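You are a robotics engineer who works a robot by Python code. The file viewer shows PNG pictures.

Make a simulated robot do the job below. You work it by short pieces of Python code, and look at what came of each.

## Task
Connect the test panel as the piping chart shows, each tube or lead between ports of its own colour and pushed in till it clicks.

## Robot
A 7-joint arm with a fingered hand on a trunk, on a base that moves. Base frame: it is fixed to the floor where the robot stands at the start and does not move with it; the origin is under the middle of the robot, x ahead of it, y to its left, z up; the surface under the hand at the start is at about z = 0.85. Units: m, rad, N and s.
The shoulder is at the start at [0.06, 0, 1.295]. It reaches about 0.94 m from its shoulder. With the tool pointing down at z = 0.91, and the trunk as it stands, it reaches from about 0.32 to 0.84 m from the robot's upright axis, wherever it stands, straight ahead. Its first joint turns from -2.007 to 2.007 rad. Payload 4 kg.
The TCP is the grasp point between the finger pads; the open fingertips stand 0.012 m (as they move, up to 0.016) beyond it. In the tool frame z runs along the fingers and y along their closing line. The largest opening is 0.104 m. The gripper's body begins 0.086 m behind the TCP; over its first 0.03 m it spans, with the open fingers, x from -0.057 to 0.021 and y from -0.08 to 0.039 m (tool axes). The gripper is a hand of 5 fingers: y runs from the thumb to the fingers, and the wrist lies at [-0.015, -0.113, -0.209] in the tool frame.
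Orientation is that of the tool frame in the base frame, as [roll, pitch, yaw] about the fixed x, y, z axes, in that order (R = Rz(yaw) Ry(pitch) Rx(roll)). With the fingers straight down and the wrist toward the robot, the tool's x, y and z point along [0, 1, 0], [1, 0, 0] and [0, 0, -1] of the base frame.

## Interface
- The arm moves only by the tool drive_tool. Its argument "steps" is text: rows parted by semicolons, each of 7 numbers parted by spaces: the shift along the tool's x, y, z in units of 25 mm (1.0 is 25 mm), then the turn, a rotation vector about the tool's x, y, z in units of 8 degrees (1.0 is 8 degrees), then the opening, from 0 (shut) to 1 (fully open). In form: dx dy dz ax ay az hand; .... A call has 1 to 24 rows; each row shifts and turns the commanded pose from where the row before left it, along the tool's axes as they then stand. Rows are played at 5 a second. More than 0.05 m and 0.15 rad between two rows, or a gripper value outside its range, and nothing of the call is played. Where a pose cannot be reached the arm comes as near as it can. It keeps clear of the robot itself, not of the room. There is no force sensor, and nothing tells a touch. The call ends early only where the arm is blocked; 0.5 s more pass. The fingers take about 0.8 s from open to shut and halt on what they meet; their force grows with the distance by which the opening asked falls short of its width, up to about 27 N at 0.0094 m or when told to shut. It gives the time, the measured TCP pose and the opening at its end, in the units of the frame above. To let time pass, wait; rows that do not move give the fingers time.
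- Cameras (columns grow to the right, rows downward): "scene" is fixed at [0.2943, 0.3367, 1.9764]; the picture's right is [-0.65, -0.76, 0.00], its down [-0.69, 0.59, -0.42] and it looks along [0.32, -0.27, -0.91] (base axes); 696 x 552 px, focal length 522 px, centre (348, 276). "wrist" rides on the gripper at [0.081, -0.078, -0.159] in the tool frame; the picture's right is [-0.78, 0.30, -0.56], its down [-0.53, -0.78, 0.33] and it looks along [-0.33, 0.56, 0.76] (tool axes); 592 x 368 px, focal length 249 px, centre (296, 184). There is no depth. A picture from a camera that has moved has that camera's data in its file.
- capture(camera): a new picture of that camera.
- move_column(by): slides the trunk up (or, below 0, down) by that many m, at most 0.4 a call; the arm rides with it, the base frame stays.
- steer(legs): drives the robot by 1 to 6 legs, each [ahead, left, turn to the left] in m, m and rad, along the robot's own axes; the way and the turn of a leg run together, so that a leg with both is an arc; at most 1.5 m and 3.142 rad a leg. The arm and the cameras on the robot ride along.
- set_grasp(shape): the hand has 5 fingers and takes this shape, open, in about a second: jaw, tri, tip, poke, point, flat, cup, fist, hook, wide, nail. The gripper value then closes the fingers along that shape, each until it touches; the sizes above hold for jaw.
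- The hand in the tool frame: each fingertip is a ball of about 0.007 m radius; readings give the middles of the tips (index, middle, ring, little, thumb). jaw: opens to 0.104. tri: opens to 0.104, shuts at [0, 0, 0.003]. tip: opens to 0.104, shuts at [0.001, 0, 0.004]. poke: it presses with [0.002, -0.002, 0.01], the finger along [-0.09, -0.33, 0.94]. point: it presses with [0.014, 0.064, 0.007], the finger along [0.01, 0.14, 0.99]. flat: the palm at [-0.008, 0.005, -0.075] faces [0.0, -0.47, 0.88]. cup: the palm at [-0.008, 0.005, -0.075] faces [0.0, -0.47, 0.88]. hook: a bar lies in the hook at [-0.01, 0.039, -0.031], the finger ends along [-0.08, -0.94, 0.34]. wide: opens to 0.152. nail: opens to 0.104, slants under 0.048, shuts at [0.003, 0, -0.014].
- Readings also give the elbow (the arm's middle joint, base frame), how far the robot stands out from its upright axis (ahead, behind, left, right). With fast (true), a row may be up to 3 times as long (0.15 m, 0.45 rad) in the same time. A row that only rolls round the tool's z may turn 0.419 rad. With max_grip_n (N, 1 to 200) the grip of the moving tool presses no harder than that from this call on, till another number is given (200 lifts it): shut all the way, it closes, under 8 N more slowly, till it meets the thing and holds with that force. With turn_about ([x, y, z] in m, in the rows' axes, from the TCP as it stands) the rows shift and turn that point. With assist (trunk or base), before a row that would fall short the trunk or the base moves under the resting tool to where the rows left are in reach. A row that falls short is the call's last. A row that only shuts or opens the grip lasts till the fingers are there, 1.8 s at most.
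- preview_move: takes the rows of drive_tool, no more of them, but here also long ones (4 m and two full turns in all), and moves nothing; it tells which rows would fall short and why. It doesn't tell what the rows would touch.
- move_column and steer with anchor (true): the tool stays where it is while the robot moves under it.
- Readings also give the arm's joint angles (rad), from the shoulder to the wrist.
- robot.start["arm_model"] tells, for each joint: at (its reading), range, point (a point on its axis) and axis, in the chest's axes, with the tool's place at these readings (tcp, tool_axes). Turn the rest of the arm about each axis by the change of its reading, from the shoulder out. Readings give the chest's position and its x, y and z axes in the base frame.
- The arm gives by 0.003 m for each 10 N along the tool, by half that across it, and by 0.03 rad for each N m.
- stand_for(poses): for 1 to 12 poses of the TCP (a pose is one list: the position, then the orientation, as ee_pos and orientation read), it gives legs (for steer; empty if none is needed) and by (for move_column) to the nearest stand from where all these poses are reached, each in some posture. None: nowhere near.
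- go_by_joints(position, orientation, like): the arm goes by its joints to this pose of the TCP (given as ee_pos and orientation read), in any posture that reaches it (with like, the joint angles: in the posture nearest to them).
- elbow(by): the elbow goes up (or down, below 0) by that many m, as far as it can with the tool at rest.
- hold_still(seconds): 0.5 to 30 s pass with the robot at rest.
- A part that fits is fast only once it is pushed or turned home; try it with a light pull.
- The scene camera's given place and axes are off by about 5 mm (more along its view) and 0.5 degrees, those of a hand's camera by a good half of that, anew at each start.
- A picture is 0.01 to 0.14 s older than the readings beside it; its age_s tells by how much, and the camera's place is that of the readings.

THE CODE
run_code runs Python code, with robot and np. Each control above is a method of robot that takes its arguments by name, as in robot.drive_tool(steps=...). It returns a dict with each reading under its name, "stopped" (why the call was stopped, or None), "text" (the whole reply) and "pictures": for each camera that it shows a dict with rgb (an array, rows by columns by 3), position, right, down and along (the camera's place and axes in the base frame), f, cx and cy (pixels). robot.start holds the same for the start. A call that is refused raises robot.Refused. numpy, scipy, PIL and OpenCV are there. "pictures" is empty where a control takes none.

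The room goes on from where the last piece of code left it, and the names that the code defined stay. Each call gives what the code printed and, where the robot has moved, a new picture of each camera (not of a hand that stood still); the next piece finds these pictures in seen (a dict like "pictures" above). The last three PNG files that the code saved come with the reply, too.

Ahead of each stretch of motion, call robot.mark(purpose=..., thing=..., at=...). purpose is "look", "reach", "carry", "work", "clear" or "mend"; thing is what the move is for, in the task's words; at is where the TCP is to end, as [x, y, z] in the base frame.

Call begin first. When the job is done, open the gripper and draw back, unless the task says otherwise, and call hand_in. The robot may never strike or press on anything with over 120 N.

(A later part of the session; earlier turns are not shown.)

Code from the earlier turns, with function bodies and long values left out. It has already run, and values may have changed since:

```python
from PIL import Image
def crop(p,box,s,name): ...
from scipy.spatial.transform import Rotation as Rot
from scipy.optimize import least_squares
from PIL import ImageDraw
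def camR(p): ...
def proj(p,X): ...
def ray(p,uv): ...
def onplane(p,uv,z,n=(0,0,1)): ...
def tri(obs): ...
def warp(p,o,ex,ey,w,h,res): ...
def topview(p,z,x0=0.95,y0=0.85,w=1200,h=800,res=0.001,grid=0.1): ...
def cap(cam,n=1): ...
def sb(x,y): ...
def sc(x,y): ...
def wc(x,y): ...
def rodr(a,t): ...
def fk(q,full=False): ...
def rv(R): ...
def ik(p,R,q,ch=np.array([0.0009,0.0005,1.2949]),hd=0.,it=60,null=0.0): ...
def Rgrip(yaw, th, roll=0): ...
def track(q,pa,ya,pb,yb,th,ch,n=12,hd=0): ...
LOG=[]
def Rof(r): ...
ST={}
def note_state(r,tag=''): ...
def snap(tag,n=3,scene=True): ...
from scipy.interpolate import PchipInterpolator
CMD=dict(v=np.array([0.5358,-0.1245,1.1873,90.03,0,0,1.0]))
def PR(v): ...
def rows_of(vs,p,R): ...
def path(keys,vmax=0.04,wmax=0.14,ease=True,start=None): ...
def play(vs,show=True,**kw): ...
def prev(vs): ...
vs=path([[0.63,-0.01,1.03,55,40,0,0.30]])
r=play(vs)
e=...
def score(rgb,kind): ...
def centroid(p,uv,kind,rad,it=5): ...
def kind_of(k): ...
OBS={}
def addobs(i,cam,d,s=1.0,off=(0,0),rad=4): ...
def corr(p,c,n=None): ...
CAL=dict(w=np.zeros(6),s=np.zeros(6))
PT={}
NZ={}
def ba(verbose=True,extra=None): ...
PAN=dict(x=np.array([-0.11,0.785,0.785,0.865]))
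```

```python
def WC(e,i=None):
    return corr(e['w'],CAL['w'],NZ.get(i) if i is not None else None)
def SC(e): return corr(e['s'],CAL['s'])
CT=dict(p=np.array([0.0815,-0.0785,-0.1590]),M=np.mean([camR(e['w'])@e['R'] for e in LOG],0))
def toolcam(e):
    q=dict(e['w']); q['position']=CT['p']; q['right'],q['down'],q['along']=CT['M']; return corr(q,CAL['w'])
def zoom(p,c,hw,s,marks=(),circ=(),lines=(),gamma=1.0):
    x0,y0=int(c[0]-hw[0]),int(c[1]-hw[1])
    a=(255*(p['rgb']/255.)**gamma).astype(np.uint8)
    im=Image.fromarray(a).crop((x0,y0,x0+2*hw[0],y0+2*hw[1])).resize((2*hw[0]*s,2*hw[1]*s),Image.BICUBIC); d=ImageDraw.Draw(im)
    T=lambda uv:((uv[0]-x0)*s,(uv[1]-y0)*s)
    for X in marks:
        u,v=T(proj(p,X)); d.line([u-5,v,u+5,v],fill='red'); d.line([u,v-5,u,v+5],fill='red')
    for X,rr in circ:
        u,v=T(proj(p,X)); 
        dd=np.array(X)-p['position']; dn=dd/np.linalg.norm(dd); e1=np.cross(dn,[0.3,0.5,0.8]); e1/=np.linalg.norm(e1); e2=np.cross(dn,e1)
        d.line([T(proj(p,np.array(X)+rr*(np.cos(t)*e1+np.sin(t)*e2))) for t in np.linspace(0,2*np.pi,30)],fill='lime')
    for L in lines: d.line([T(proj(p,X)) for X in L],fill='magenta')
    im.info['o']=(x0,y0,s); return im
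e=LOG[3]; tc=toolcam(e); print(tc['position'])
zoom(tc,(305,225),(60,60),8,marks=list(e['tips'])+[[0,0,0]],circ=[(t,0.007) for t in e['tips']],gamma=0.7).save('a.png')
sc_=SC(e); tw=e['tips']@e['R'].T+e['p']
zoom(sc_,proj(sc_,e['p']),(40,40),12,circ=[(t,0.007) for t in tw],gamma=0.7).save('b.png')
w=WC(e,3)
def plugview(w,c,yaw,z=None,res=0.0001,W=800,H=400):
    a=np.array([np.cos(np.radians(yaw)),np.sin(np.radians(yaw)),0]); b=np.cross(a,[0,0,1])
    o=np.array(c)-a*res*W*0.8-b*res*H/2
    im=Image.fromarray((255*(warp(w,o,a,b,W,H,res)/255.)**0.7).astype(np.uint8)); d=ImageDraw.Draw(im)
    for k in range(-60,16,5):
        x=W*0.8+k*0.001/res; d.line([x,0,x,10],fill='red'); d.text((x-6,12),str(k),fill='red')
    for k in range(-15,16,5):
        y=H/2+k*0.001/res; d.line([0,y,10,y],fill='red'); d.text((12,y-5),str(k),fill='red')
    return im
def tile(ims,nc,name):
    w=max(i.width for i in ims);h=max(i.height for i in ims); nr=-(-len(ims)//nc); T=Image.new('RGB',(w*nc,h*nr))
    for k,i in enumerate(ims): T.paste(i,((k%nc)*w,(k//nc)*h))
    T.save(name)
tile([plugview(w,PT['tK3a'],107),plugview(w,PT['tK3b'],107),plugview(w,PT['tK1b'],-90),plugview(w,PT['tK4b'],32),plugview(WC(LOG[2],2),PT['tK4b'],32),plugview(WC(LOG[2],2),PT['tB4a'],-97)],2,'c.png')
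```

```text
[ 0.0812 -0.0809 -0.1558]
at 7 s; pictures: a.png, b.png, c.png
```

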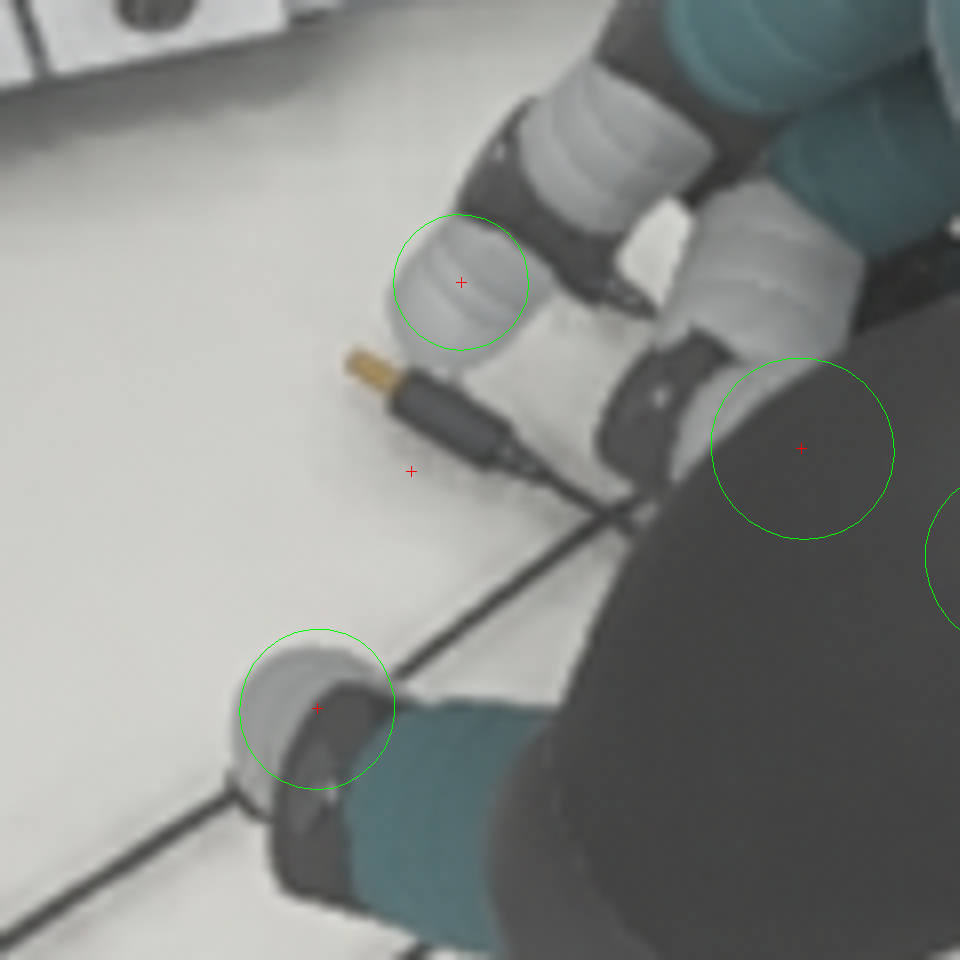

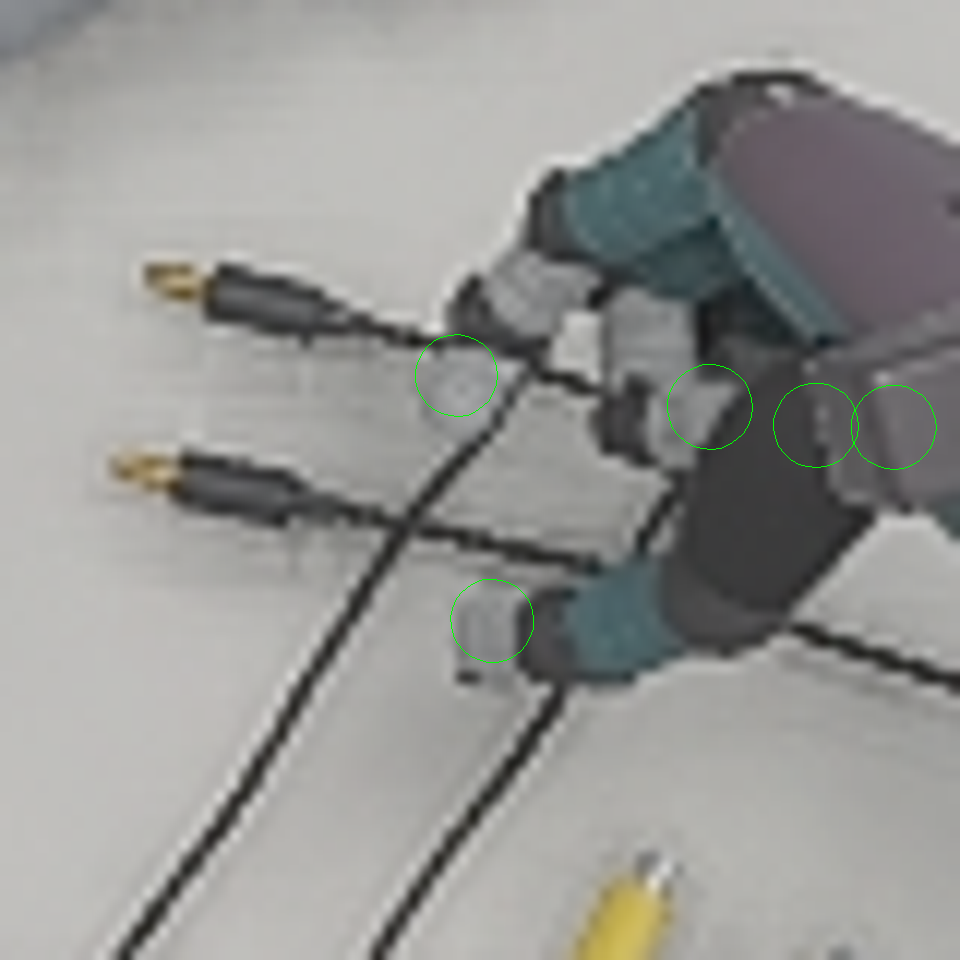

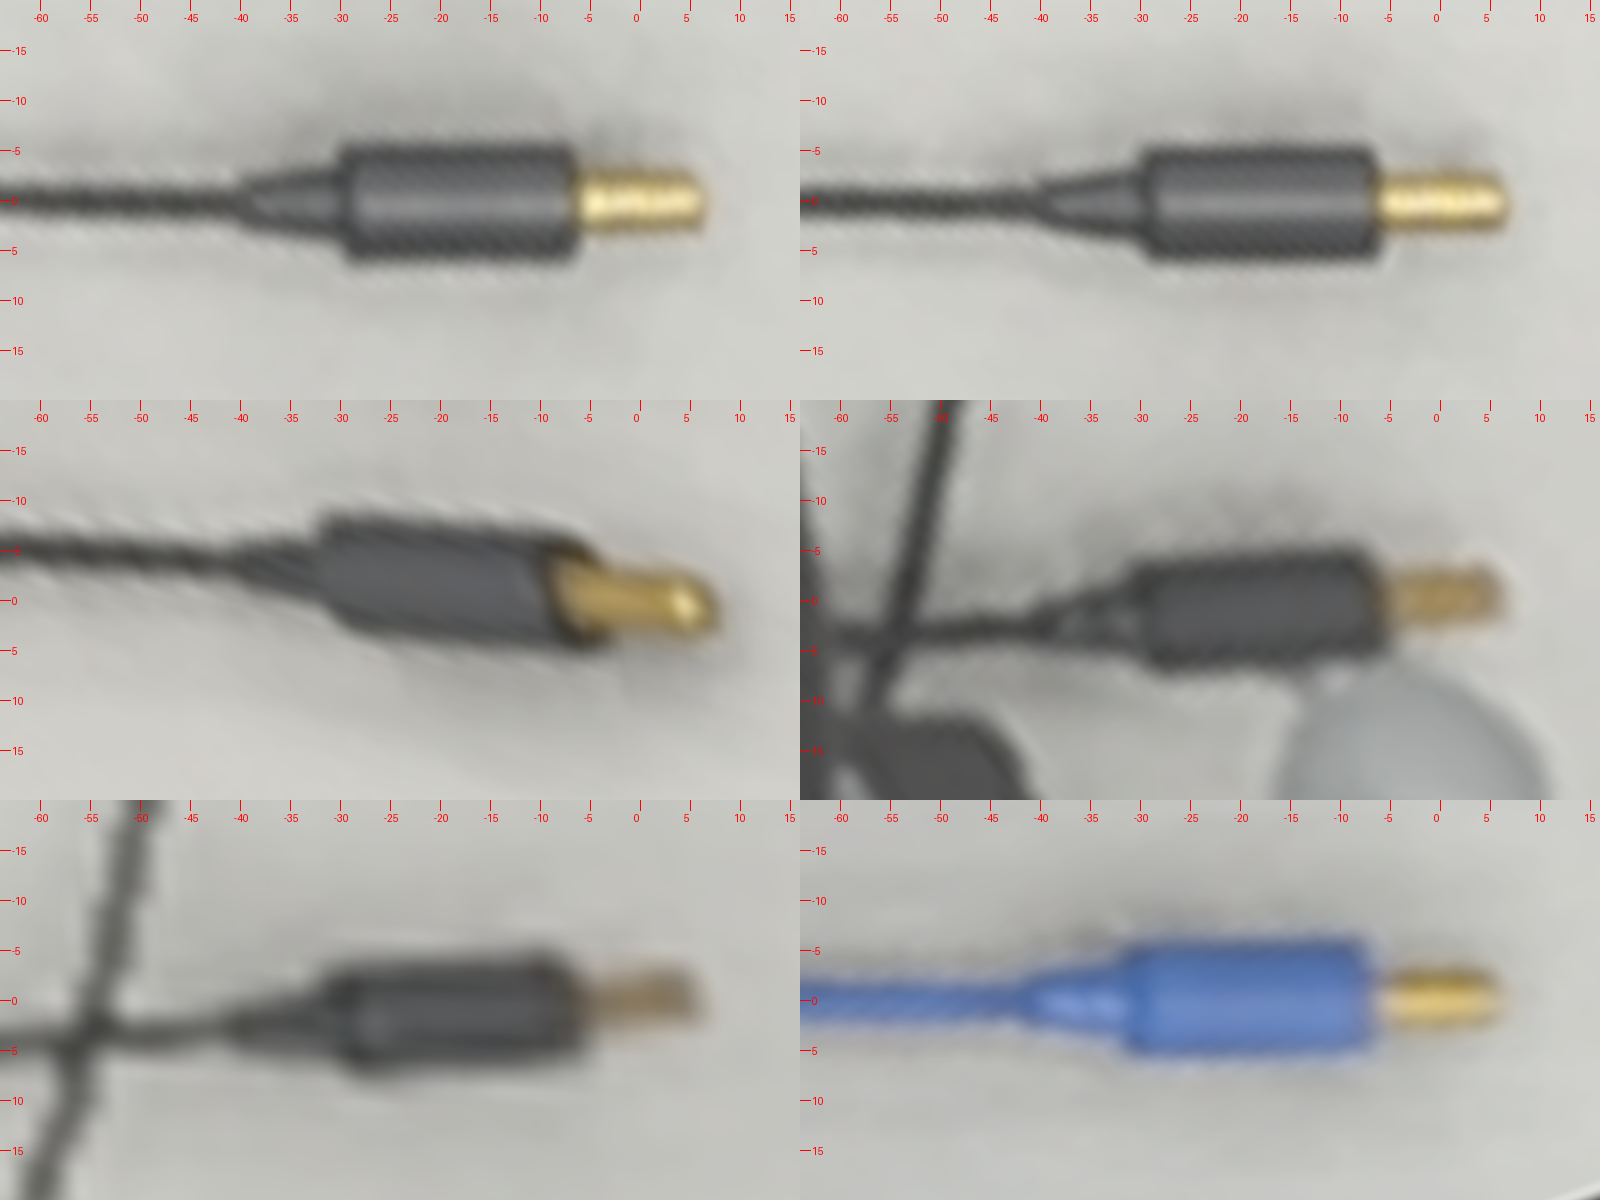

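```python
G=np.array([0,0,0.003])
def hv(yaw): return np.array([np.cos(np.radians(yaw)),np.sin(np.radians(yaw)),0])
UP=np.array([0,0,1.])
def key(g,yaw,th=40,roll=0,op=0):   # g: pinch point in the base frame
    return list(np.array(g)-Rgrip(yaw,th,roll)@G)+[yaw,th,roll,op]
yaw=35.5; g=PT['tK4b']-0.0175*hv(yaw)
k=key(g+0.04*UP,yaw,op=0.24); vs=path([k]); prev(vs)
robot.mark(purpose='reach',thing='black tube, first plug',at=list(key(g,yaw)[:3]))
r=play(vs); e=snap('hoverK4b'); w=WC(e)
crop(e['w'],(0,0,592,368),2.4,'a.png'); plugview(w,PT['tK4b'],yaw).save('b.png')
```

```text
6 rows: every row is in reach
fingertips at the last pose, as now bent (base frame): [[0.736, -0.053, 0.9], [0.689, -0.054, 0.934], [0.672, -0.062, 0.93], [0.662, -0.068, 0.927], [0.709, -0.015, 0.901]]
t 9.1 pos [ 0.7206 -0.0365  0.9028] err mm [-1.2 -0.8 -1.2] deg [ 0.15 -0.02 -0.05] open 0.0262 q [ 0.22  1.01 -0.22  1.94  2.86  0.74 -1.88] elb [0.4895, 0.0559, 1.392] chest [0.1426, 0.1184, 1.2058]
at 9 s; pictures: scene, wrist, a.png, b.png
```

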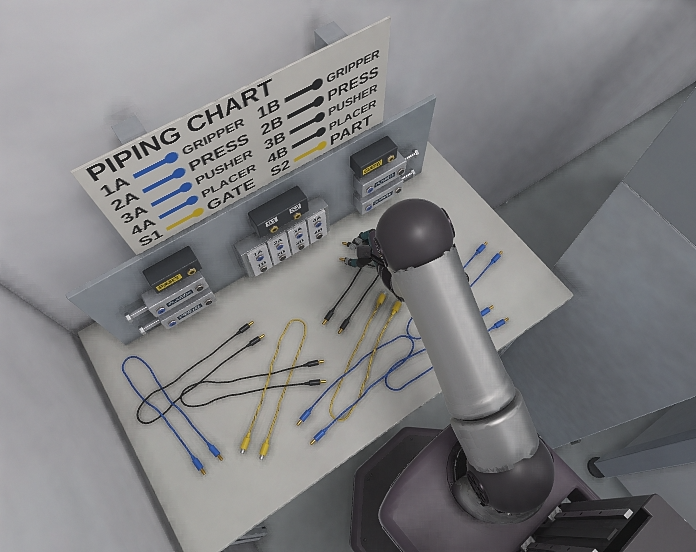

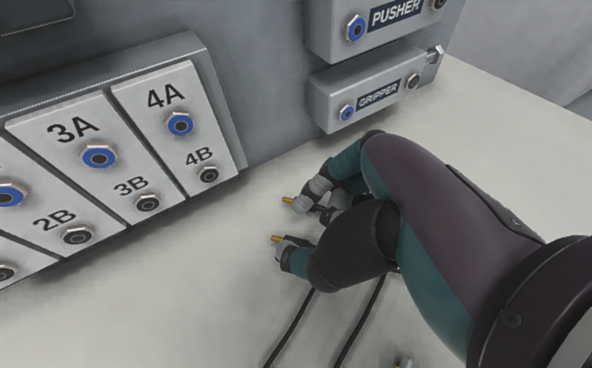

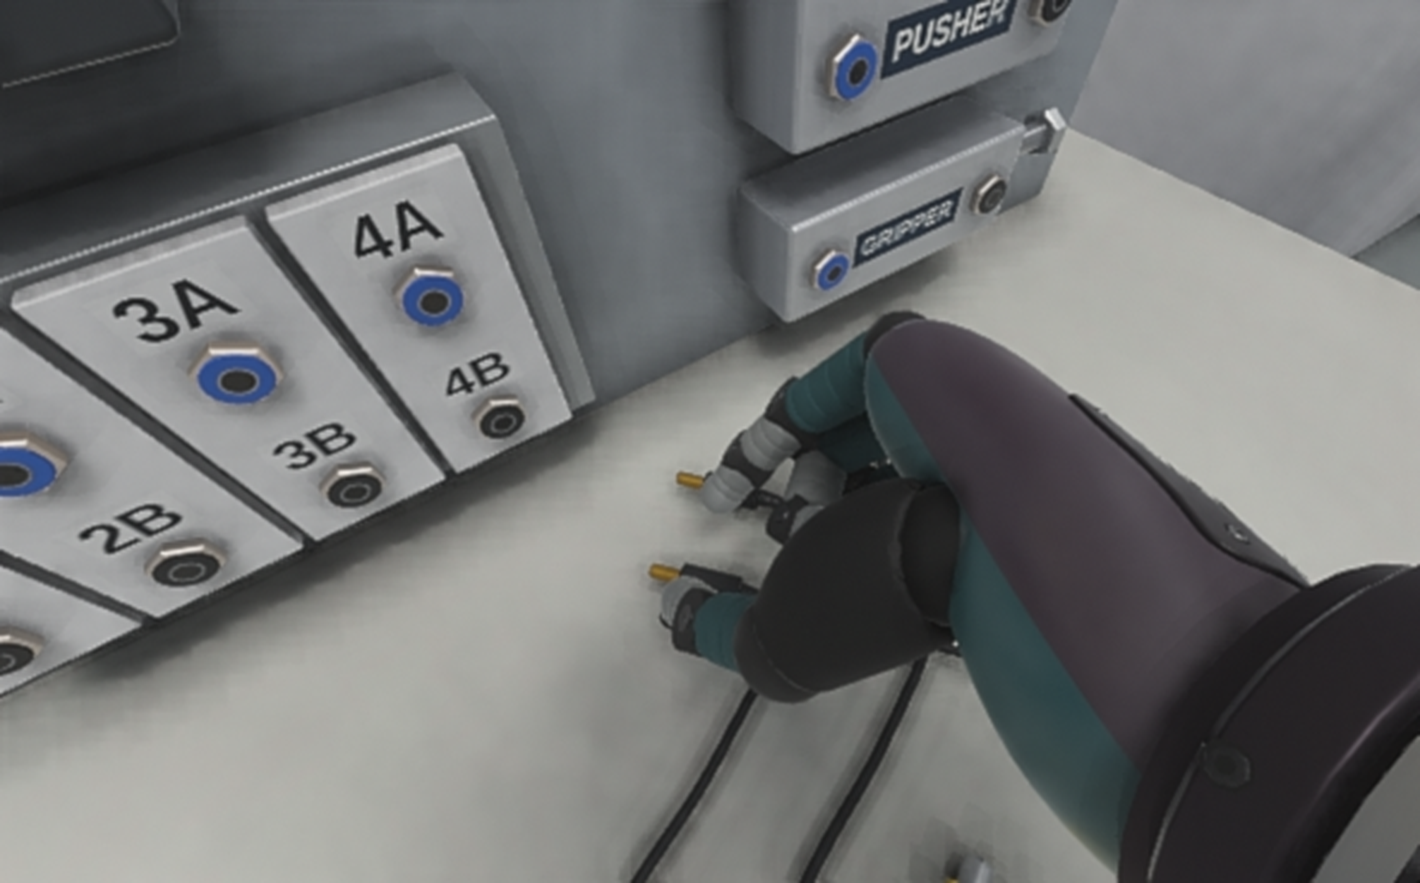

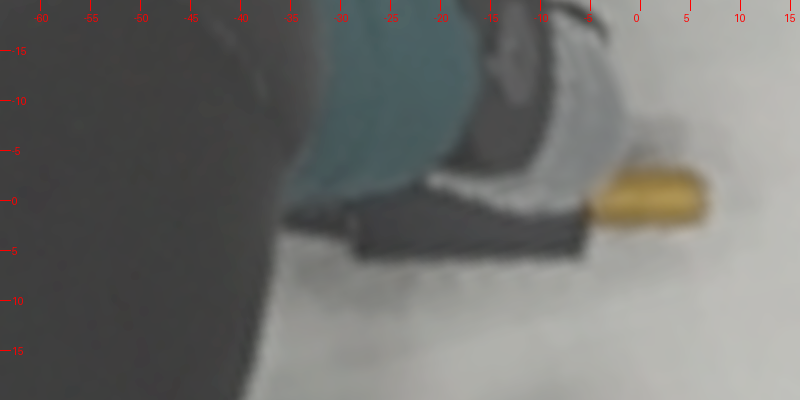

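```python
def pan_axes():
    yaw=PAN['x'][0]; n=np.array([np.cos(yaw),np.sin(yaw),0]); l=np.array([-np.sin(yaw),np.cos(yaw),0]); return n,l
def portview(w,c,res=0.0001,W=300,gamma=0.7):
    n,l=pan_axes(); o=np.array(c)+l*res*W/2+UP*res*W/2
    im=Image.fromarray((255*(warp(w,o,-l,-UP,W,W,res)/255.)**gamma).astype(np.uint8)); d=ImageDraw.Draw(im)
    for rr in (0.003,0.006): q=rr/res; d.ellipse([W/2-q,W/2-q,W/2+q,W/2+q],outline='red')
    return im
w=WC(LOG[4]); w3=WC(LOG[3],3)
ks=['3A','4A','2B','3B','4B','RlA','RlB','RuA']
tile([portview(w,PT[k]) for k in ks]+[portview(w3,PT[k]) for k in ['3A','4A','2B','3B','S1','S2','GATE','RuA']],4,'a.png')
n,l=pan_axes(); PY=np.degrees(PAN['x'][0])
vs=path([key(g+0.03*UP,yaw),key(PT['3B']-0.045*n,PY)]); prev(vs)
vs=path([key(g+0.03*UP,yaw),key(PT['3B']-0.045*n,PY),key(PT['1B']-0.045*n,PY)]); prev(vs)
```

```text
8 rows: every row is in reach
fingertips at the last pose, as now bent (base frame): [[0.75, 0.031, 0.92], [0.713, 0.059, 0.953], [0.696, 0.064, 0.949], [0.684, 0.067, 0.947], [0.754, 0.071, 0.92]]
10 rows: every row is in reach
fingertips at the last pose, as now bent (base frame): [[0.761, 0.13, 0.92], [0.724, 0.158, 0.953], [0.707, 0.163, 0.949], [0.695, 0.166, 0.947], [0.765, 0.17, 0.921]]
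at 9 s; pictures: scene, wrist, a.png
```

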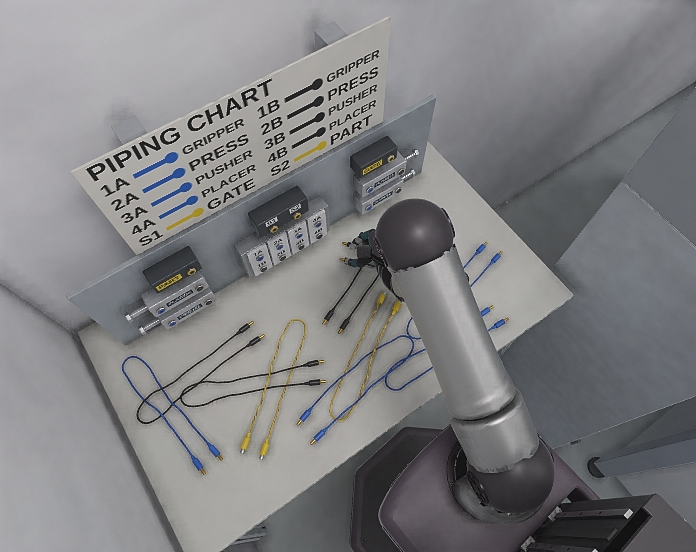

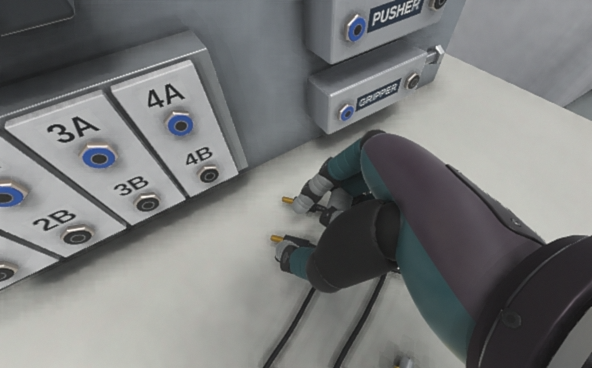

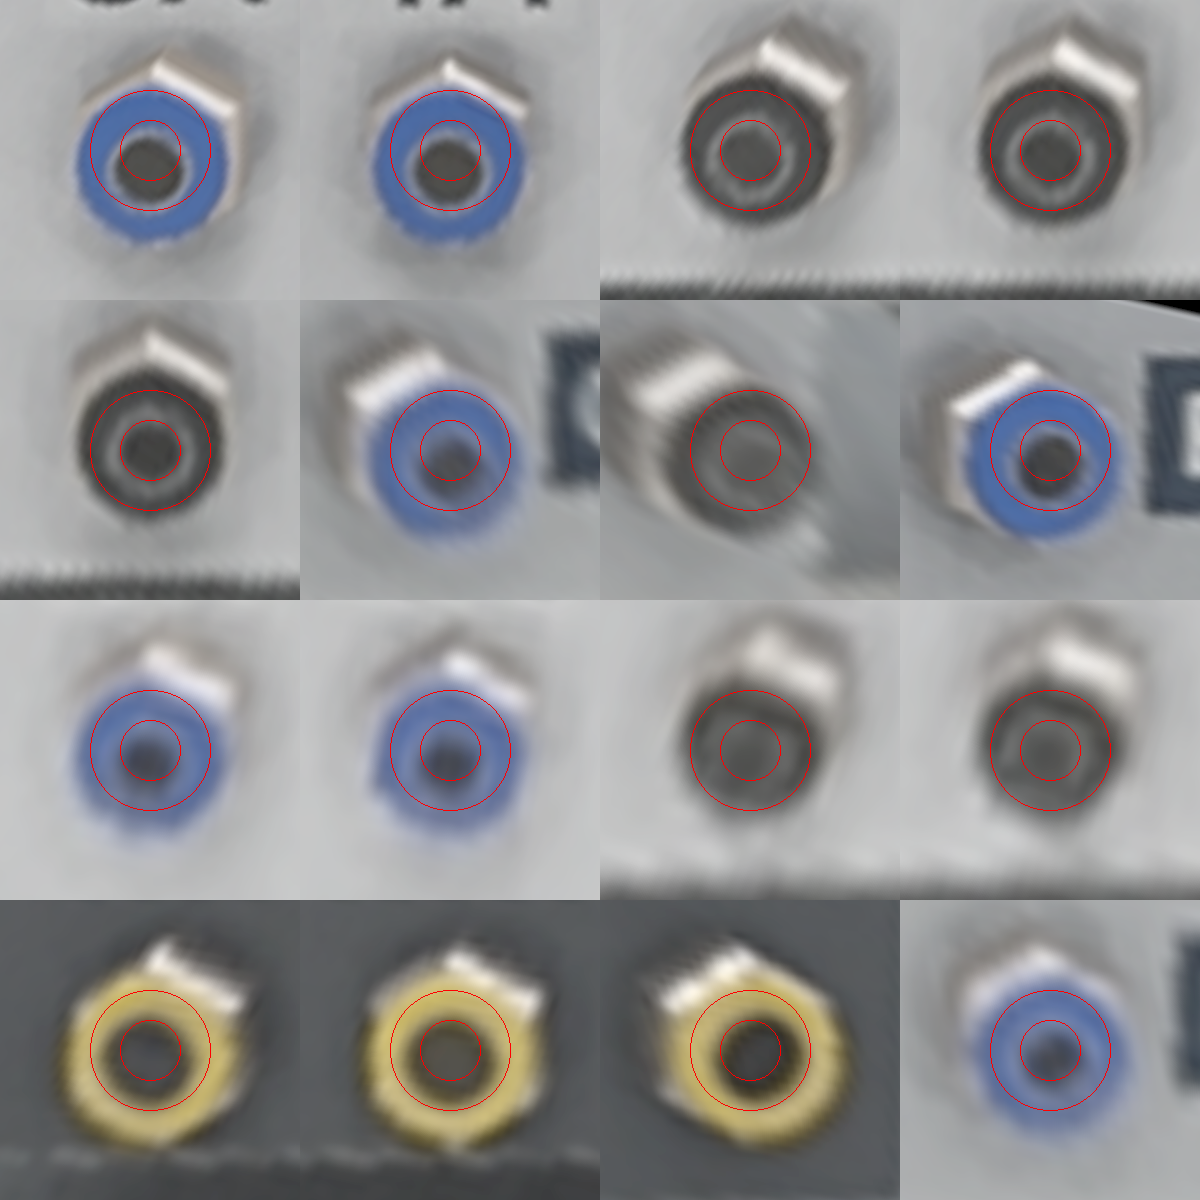

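```python
def hole(w,c,rmax=0.0058,search=0.0025,res=0.0001):
    n,l=pan_axes(); W=220; o=np.array(c)+l*res*W/2+UP*res*W/2
    I=warp(w,o,-l,-UP,W+1,W+1,res).astype(np.float32); rr=int(rmax/res); s=int(search/res)
    yy,xx=np.mgrid[-rr:rr+1,-rr:rr+1]; m=np.clip((rr-np.hypot(xx,yy))/8,0,1)[...,None]
    def cost(dx,dy):
        P=I[W//2+dy-rr:W//2+dy+rr+1,W//2+dx-rr:W//2+dx+rr+1]; mu=(P*m).sum((0,1))/m.sum()
        return (m*(P-P[::-1,::-1])**2).sum()/((m*(P-mu)**2).sum()+1)
    b=min((cost(dx,dy),dx,dy) for dx in range(-s,s+1,3) for dy in range(-s,s+1,3))
    b=min((cost(dx,dy),dx,dy) for dx in range(b[1]-3,b[1]+4) for dy in range(b[2]-3,b[2]+4))
    return np.array(c)-l*b[1]*res-UP*b[2]*res,b[0]
def addholes(i,ks,show=True):
    w=WC(LOG[i],i); ims=[]
    for k in ks:
        X,c=hole(w,PT[k]); OBS[(i,'w',k)]=proj(w,X); ims.append(portview(w,X,W=200))
        if show: print(i,k,((X-PT[k])@np.array([pan_axes()[1],UP]).T*1e3).round(1),round(c,2))
    return ims
ims=addholes(4,['3A','4A','2B','3B','4B','RlA','RuA'])+addholes(3,['1A','2A','3A','4A','S1','S2','GATE','RuA'])
tile(ims,5,'a.png')
# the far blue centroids sit toward the side seen: move them to the face
for kk in list(OBS):
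    if kind_of(kk[2])=='blue' and kk[0]<3:
        p=SC(LOG[kk[0]]) if kk[1]=='s' else WC(LOG[kk[0]],kk[0]); X=PT[kk[2]]
        OBS[kk]=OBS[kk]+proj(p,X-0.0009*n)-proj(p,X)
addobs(4,'w',{'tK4b':(664,572)},2.4,rad=9)
ba()
```

```text
4 3A [ 0.1 -2. ] 0.02
4 4A [ 0.2 -2.2] 0.03
4 2B [ 0.  -0.8] 0.03
4 3B [ 0.  -0.8] 0.08
4 4B [ 0.  -0.2] 0.13
4 RlA [-0.2 -2.1] 0.09
4 RuA [ 0.  -1.8] 0.06
3 1A [ 1.  -1.7] 0.11
3 2A [ 0.6 -1.6] 0.08
3 3A [ 0.3 -1.6] 0.17
3 4A [ 0.2 -1.7] 0.12
3 S1 [ 0.2 -1.1] 0.03
3 S2 [ 0.  -1.1] 0.01
3 GATE [-0.9 -0.8] 0.01
3 RuA [-0.4 -1.1] 0.07
0 s rms 0.14 []
0 w rms 0.11 []
1 w rms 0.13 []
2 w rms 0.19 []
3 w rms 0.11 []
4 w rms 0.11 []
w [-0.0029  0.0031  0.0018  0.0085 -0.0011 -0.0001] [0.001  0.001  0.0024 0.0015 0.0017 0.0025] 
s [ 0.001   0.0055 -0.0016 -0.0076  0.0006 -0.0067] [0.0032 0.0031 0.0029 0.0026 0.0027 0.0024] 
pan -6.2821430406387 [0.7884 0.789  0.8587] [0.0027 0.0017 0.0018 0.0023]
1A [0.8091 0.1465 0.9727] [0.7883 0.2341 0.9727]
1B [0.81   0.1465 0.9192] [0.7891 0.2342 0.9192]
2A [0.8036 0.0967 0.9728] [0.7882 0.1841 0.9728]
2B [0.8041 0.0969 0.9191] [0.7887 0.1843 0.9191]
3A [0.7982 0.0469 0.9726] [0.7883 0.1339 0.9726]
3B [0.7987 0.0469 0.919 ] [0.7887 0.134  0.919 ]
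4A [ 0.7927 -0.0031  0.9726] [0.7883 0.0837 0.9726]
4B [ 0.7929 -0.003   0.919 ] [0.7885 0.0837 0.919 ]
GATE [ 0.7717 -0.1954  1.067 ] [ 0.7885 -0.1098  1.067 ]
LlA [0.8339 0.3733 0.9176] [0.788  0.4623 0.9176]
LlB [0.8248 0.2865 0.9176] [0.7885 0.3751 0.9176]
LuA [0.8335 0.372  0.9925] [0.7878 0.461  0.9925]
LuB [0.825  0.2867 0.9926] [0.7887 0.3753 0.9926]
PART [0.8249 0.2825 1.0677] [0.789  0.3711 1.0677]
RlA [ 0.7768 -0.1434  0.9167] [ 0.7878 -0.0576  0.9167]
RlB [ 0.7679 -0.2309  0.9167] [ 0.7885 -0.1455  0.9167]
RuA [ 0.7768 -0.1436  0.9918] [ 0.7879 -0.0577  0.9918]
RuB [ 0.768  -0.2308  0.9918] [ 0.7886 -0.1454  0.9918]
S1 [0.8052 0.1    1.0517] [0.7894 0.1875 1.0517]
S2 [0.7988 0.044  1.0517] [0.7892 0.1312 1.0517]
tB1a [0.5549 0.4587 0.8587] 
tB1b [0.5552 0.5003 0.8587] 
tB2a [0.5043 0.2944 0.8587] 
tB2b [0.4558 0.2979 0.8587] 
tB3a [ 0.5423 -0.3188  0.8589] 
tB3b [ 0.5009 -0.3272  0.8588] 
tB4a [ 0.4187 -0.2037  0.8589] 
tB4b [ 0.3761 -0.2078  0.8587] 
tK1a [0.7494 0.2396 0.8589] 
tK1b [0.7081 0.2393 0.8586] 
tK2a [0.576  0.1752 0.8583] 
tK2b [0.5391 0.2004 0.8587] 
tK3a [0.6422 0.1105 0.8587] 
tK3b [0.6025 0.0974 0.8588] 
tK4a [ 0.7674 -0.0573  0.8588] 
tK4b [ 0.7399 -0.0239  0.8588] 
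0 [0.0002 0.0006 0.0001 0.001  0.0002 0.0001]
1 [ 0.     -0.0002  0.0001 -0.0003  0.0006 -0.0004]
2 [-0.0002 -0.0001  0.0001 -0.0005 -0.0004 -0.001 ]
3 [-0.0002 -0.0001  0.0002  0.0002 -0.0002  0.0008]
4 [ 0.0001 -0.     -0.0005 -0.0001 -0.0003  0.0005]
at 9 s; pictures: a.png
```

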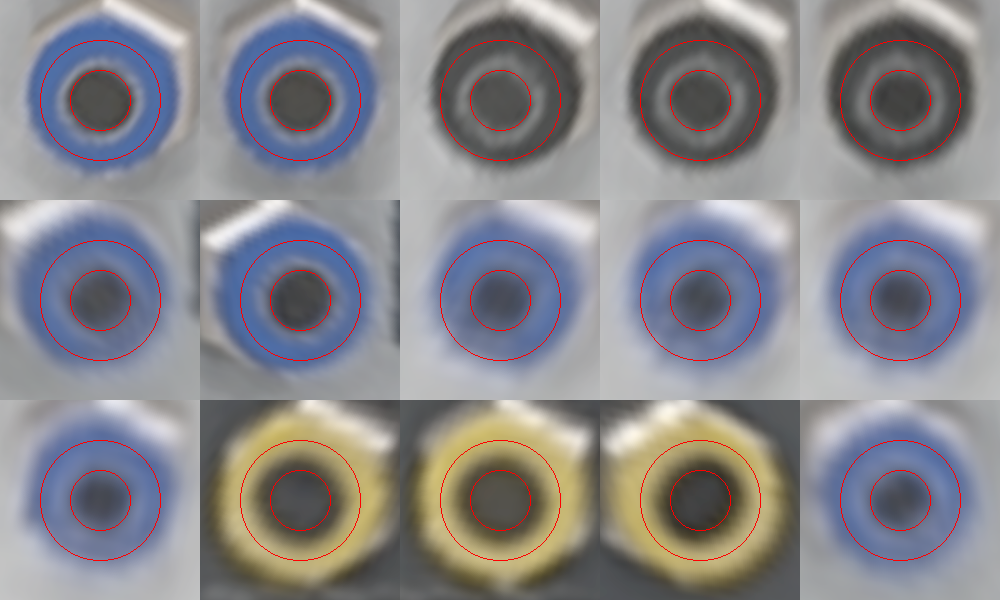

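```python
def est(e):
    # tool pose from the reading and from the picture's camera data, averaged
    w=e['w']; R2=CT['M']; u,s_,vt=np.linalg.svd(R2); R2=camR(w).T@(u@vt); p2=w['position']-R2@CT['p']; return p2,R2
g=PT['tK4b']-0.0172*hv(yaw); g[2]=0.8600
vs=path([key(g+0.008*UP,yaw,op=0.24),key(g,yaw,op=0.24)],vmax=0.015)
r=play(vs); e=snap('downK4b'); print(r['fingertips']); print(est(e)[0]-CMD['v'][:3], [est(x)[0]-x['p'] for x in LOG])
tc=toolcam(e); zoom(tc,(300,225),(50,50),9,circ=[(t,0.007) for t in e['tips'][[0,4]]],marks=[G],gamma=0.7).save('a.png')
```

```text
t 10.4 pos [ 0.7235 -0.0361  0.8626] err mm [-0.8 -1.1  0.3] deg [ 0.15 -0.02 -0.05] open 0.0264 q [-0.09  1.25 -0.56  1.87  2.86  0.88 -1.5 ] elb [0.5301, 0.1526, 1.3127] chest [0.1417, 0.121, 1.2038]
[[0.0006, 0.02, 0.0049], [-0.0089, -0.0041, -0.0481], [-0.0245, -0.0072, -0.054], [-0.0362, -0.008, -0.0624], [0.0003, -0.0206, 0.0032]]
[-0.0028 -0.0004  0.0012] [array([0.0002, 0.001 , 0.0002]), array([-0.0019,  0.0002, -0.0001]), array([-0.0006,  0.0015,  0.0004]), array([-0.0002,  0.0008, -0.0012]), array([-0.0006,  0.0001,  0.0005]), array([-0.002 ,  0.0007,  0.0009])]
at 10 s; pictures: scene, wrist, a.png
```

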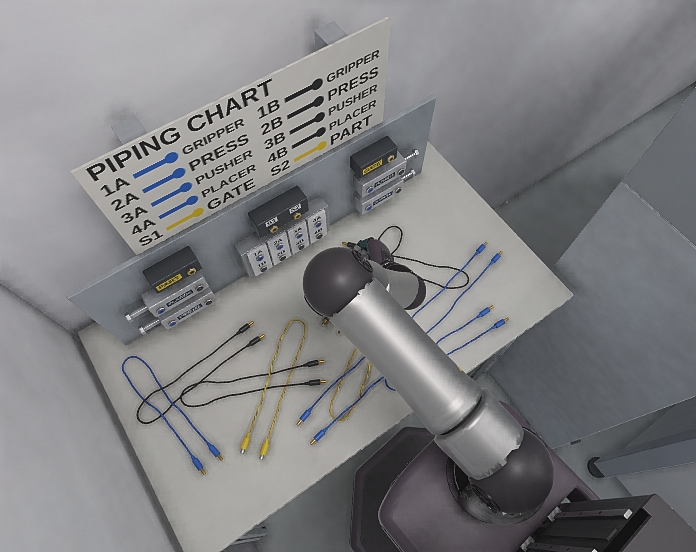

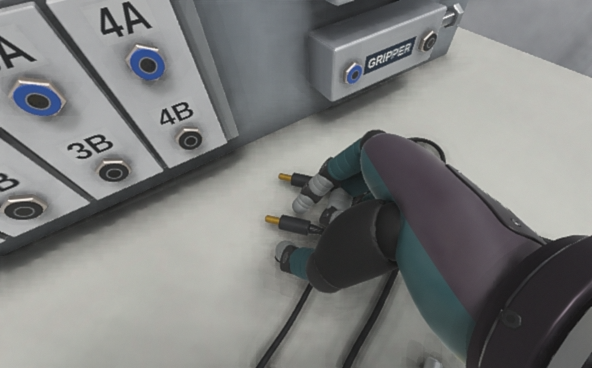

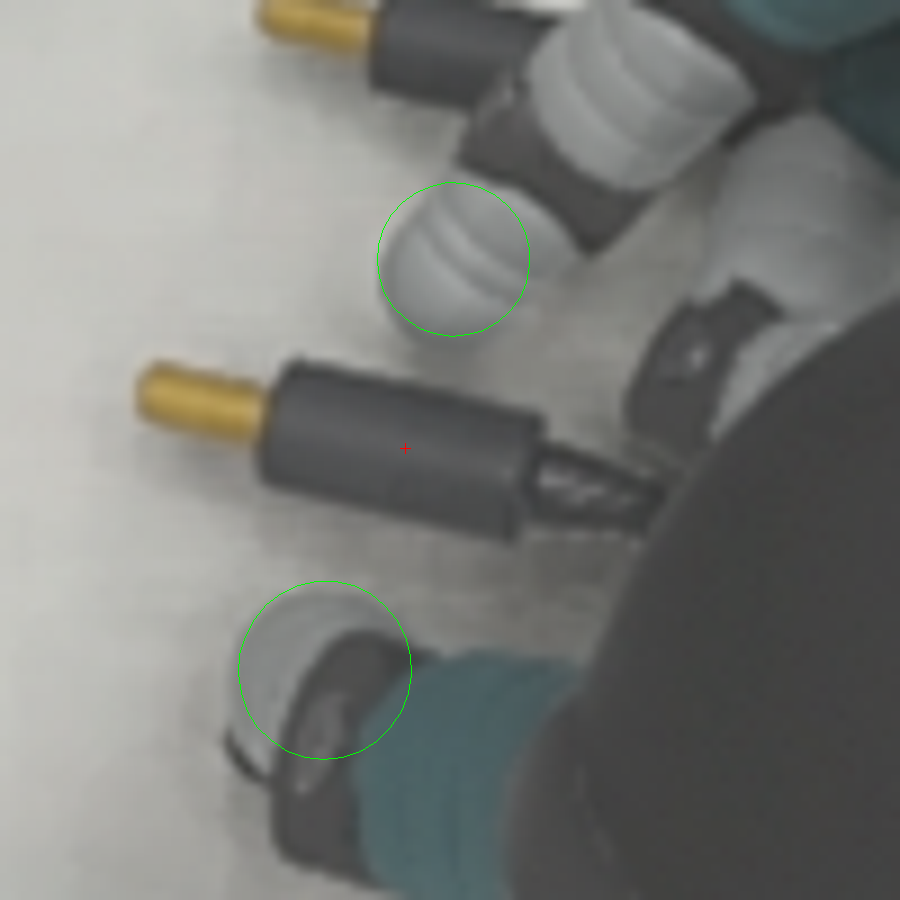

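```python
robot.mark(purpose='reach',thing='black tube, first plug',at=list(CMD['v'][:3]))
v=CMD['v'].copy(); v[6]=0
r=play([v]); e=snap('shutK4b'); print(r['fingertips'])
def handzoom(e,s=7,hw=(50,50),c=(300,225),**kw):
    return zoom(toolcam(e),c,hw,s,circ=[(t,0.007) for t in e['tips'][[0,4]]],marks=[G],gamma=0.7,**kw)
tile([handzoom(LOG[i]) for i in (4,5,6)],2,'a.png')
```

```text
t 11.8 pos [ 0.7237 -0.0359  0.8641] err mm [-0.6 -0.9  1.8] deg [ 0.09  0.07 -0.11] open 0.0083 q [-0.09  1.24 -0.56  1.87  2.86  0.88 -1.51] elb [0.5294, 0.1498, 1.3168] chest [0.1414, 0.1212, 1.2039]
[[0.0025, 0.0052, 0.0018], [-0.0073, -0.0038, -0.0498], [-0.025, -0.0069, -0.0592], [-0.0364, -0.0073, -0.0649], [0.0017, -0.0066, 0.0013]]
at 12 s; pictures: scene, wrist, a.png
```

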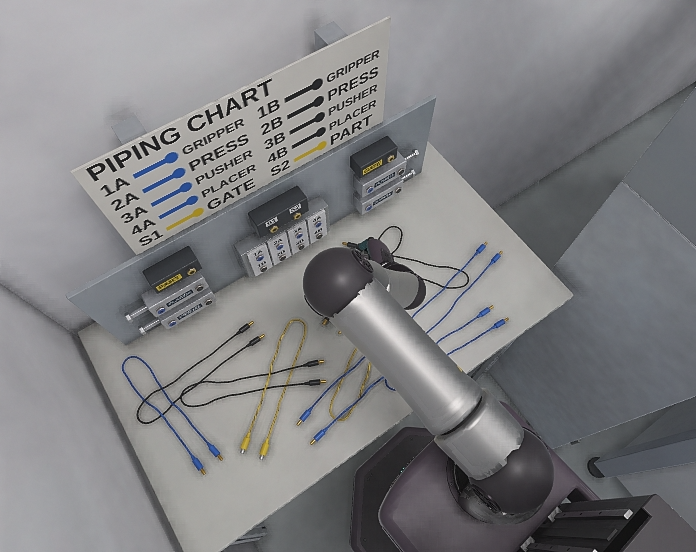

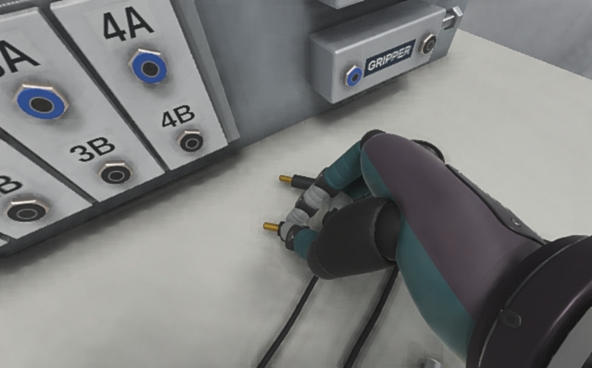

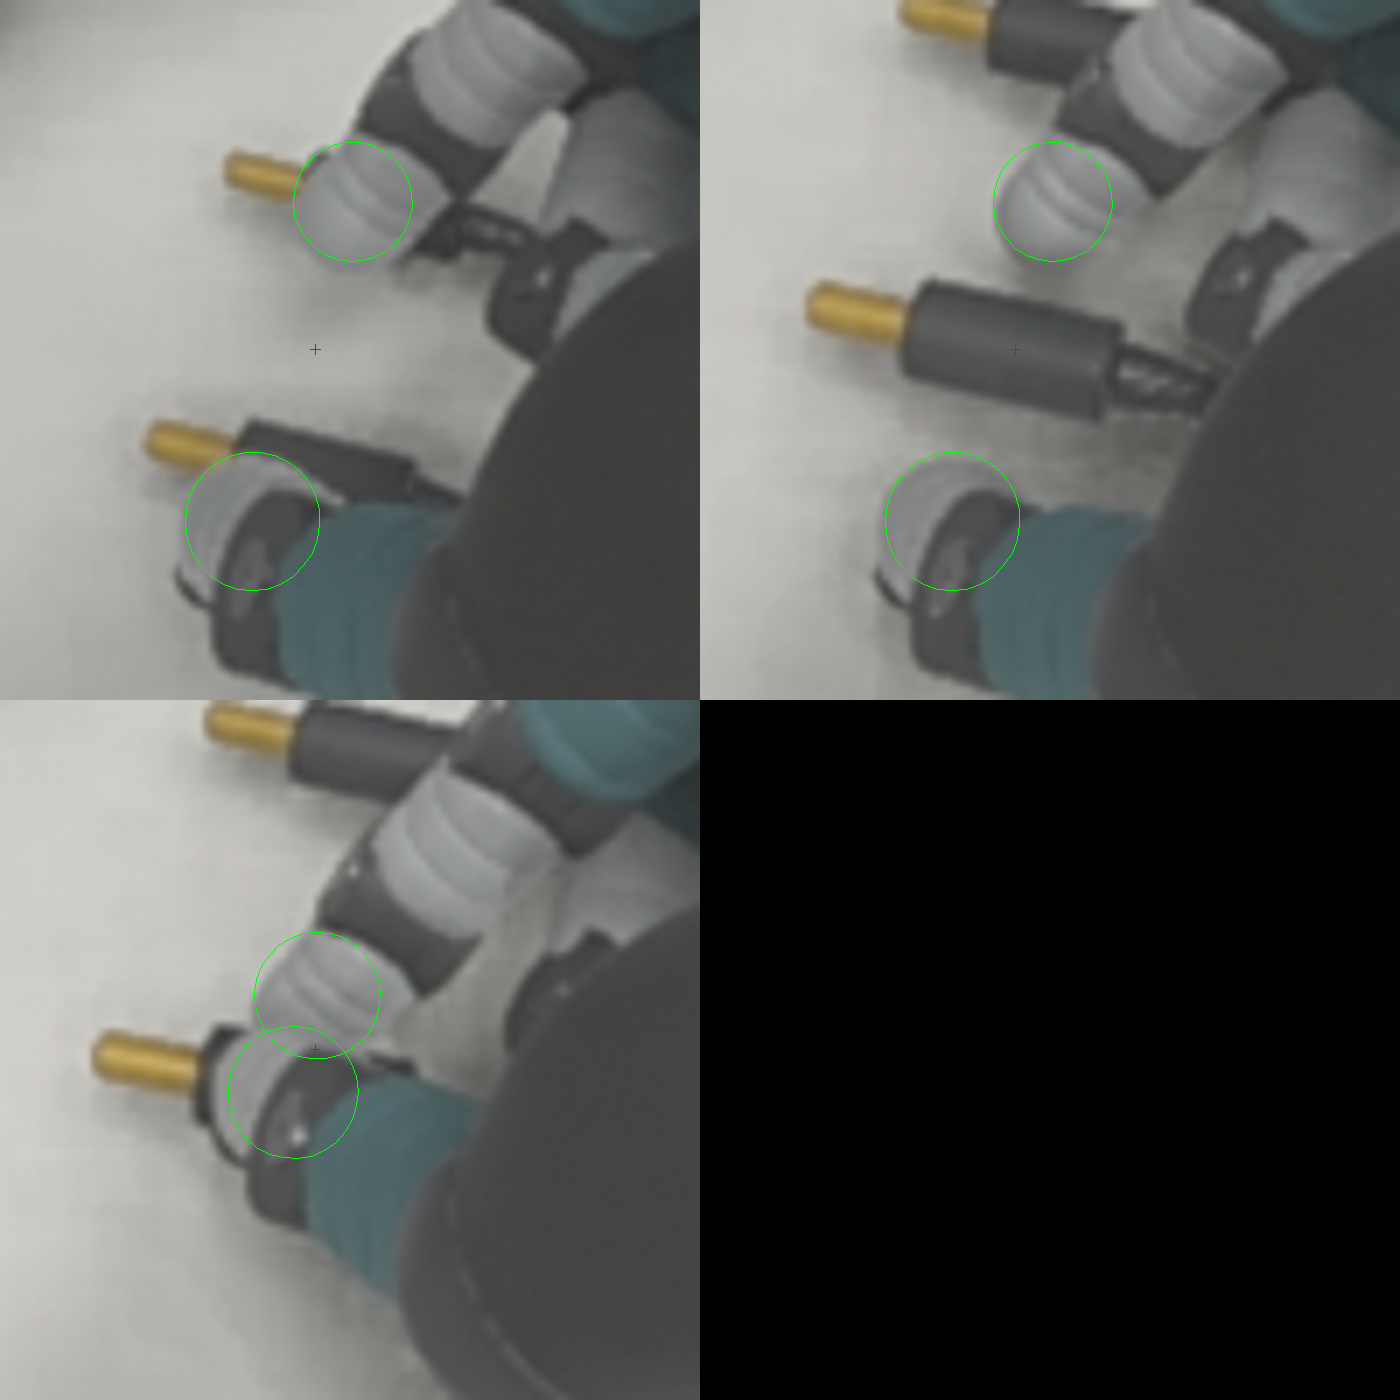

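```python
robot.mark(purpose='mend',thing='black tube, first plug',at=list(CMD['v'][:3]))
v=CMD['v'].copy(); v[6]=0.24
r=play([v]); e=snap('openK4b'); print(r['fingertips'])
for i in (5,6,7): addholes(i,['3A','4A','3B','4B','RlA'] if i!=6 else ['3A','4A','3B','4B','RlA'],show=False)
addobs(5,'w',{'tK4b':(272,219),'tK4a':(285,177)},rad=9)
addobs(6,'w',{'tK4a':(286,178)},rad=9)
ba()
e2=LOG[2]
tile([handzoom(LOG[5]),handzoom(LOG[7]),zoom(toolcam(e2),proj(toolcam(e2),e2['tips'][0]),(25,25),14,circ=[(e2['tips'][0],0.007)],gamma=0.7),zoom(toolcam(e2),proj(toolcam(e2),e2['tips'][4]),(25,25),14,circ=[(e2['tips'][4],0.007)],gamma=0.7)],2,'a.png')
```

```text
t 13.3 pos [ 0.7229 -0.0358  0.8616] err mm [-1.4 -0.8 -0.7] deg [0.09 0.14 0.04] open 0.0265 q [-0.09  1.25 -0.56  1.87  2.86  0.88 -1.51] elb [0.5281, 0.1477, 1.3147] chest [0.1418, 0.1211, 1.2038]
[[0.0001, 0.02, 0.0038], [-0.0082, -0.0045, -0.0481], [-0.024, -0.0073, -0.0563], [-0.0365, -0.0084, -0.0614], [0.0, -0.0209, 0.0034]]
0 s rms 0.15 []
0 w rms 0.11 []
1 w rms 0.13 []
2 w rms 0.2 []
3 w rms 0.11 []
4 w rms 0.11 []
5 w rms 0.07 []
6 w rms 0.04 []
7 w rms 0.05 []
w [-0.0031  0.003   0.0021  0.0082 -0.0013 -0.0003] [0.001  0.0009 0.0023 0.0014 0.0017 0.0024] 
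s [ 0.0016  0.0057 -0.0015 -0.0078  0.0014 -0.007 ] [0.0031 0.003  0.0027 0.0026 0.0026 0.0024] 
pan -6.29974349887628 [0.7886 0.7892 0.8585] [0.0027 0.0015 0.0017 0.0021]
1A [0.8095 0.1466 0.9727] [0.7885 0.2345 0.9727]
1B [0.8103 0.1466 0.9192] [0.7894 0.2346 0.9192]
2A [0.8039 0.0968 0.9727] [0.7884 0.1844 0.9727]
2B [0.8044 0.0969 0.9192] [0.7889 0.1846 0.9192]
3A [0.7985 0.0469 0.9726] [0.7886 0.1343 0.9726]
3B [0.7988 0.047  0.9191] [0.7888 0.1344 0.9191]
4A [ 0.793  -0.003   0.9726] [0.7885 0.0841 0.9726]
4B [ 0.7932 -0.003   0.9193] [0.7887 0.0841 0.9193]
GATE [ 0.7719 -0.1953  1.067 ] [ 0.7887 -0.1094  1.067 ]
LlA [0.8343 0.3735 0.9175] [0.7883 0.4628 0.9175]
LlB [0.8252 0.2867 0.9175] [0.7887 0.3755 0.9175]
LuA [0.8338 0.3721 0.9925] [0.788  0.4614 0.9925]
LuB [0.8253 0.2868 0.9926] [0.7889 0.3756 0.9926]
PART [0.8252 0.2826 1.0676] [0.7892 0.3714 1.0676]
RlA [ 0.777  -0.1433  0.9167] [ 0.7881 -0.0572  0.9167]
RlB [ 0.7681 -0.2308  0.9167] [ 0.7888 -0.1451  0.9167]
RuA [ 0.777  -0.1434  0.9918] [ 0.7881 -0.0573  0.9918]
RuB [ 0.7682 -0.2307  0.9919] [ 0.7888 -0.145   0.9919]
S1 [0.8054 0.1001 1.0517] [0.7896 0.1879 1.0517]
S2 [0.799  0.0441 1.0517] [0.7894 0.1315 1.0517]
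tB1a [0.5552 0.4589 0.8585] 
tB1b [0.5555 0.5005 0.8585] 
tB2a [0.5047 0.2945 0.8585] 
tB2b [0.4561 0.298  0.8585] 
tB3a [ 0.5426 -0.3186  0.8586] 
tB3b [ 0.5012 -0.327   0.8586] 
tB4a [ 0.419  -0.2036  0.8587] 
tB4b [ 0.3764 -0.2076  0.8584] 
tK1a [0.7498 0.2397 0.8588] 
tK1b [0.7085 0.2394 0.8584] 
tK2a [0.5764 0.1754 0.8581] 
tK2b [0.5394 0.2006 0.8585] 
tK3a [0.6426 0.1107 0.8585] 
tK3b [0.6028 0.0975 0.8586] 
tK4a [ 0.7683 -0.0569  0.8584] 
tK4b [ 0.7401 -0.0238  0.8586] 
0 [0.0002 0.0006 0.0001 0.0011 0.0002 0.0001]
1 [ 0.     -0.0002  0.0001 -0.0003  0.0006 -0.0005]
2 [-0.0002 -0.0001  0.0001 -0.0005 -0.0004 -0.0011]
3 [-0.0003 -0.0001  0.0002  0.0002 -0.0001  0.0008]
4 [-0.      0.     -0.0006 -0.     -0.0002  0.0004]
5 [-0.0001 -0.0001  0.0011 -0.0001  0.      0.0001]
6 [ 0.0007 -0.0002 -0.0007 -0.0002 -0.0004  0.    ]
7 [-0.0004  0.0003 -0.0001  0.0002  0.0002  0.    ]
at 13 s; pictures: scene, wrist, a.png
```

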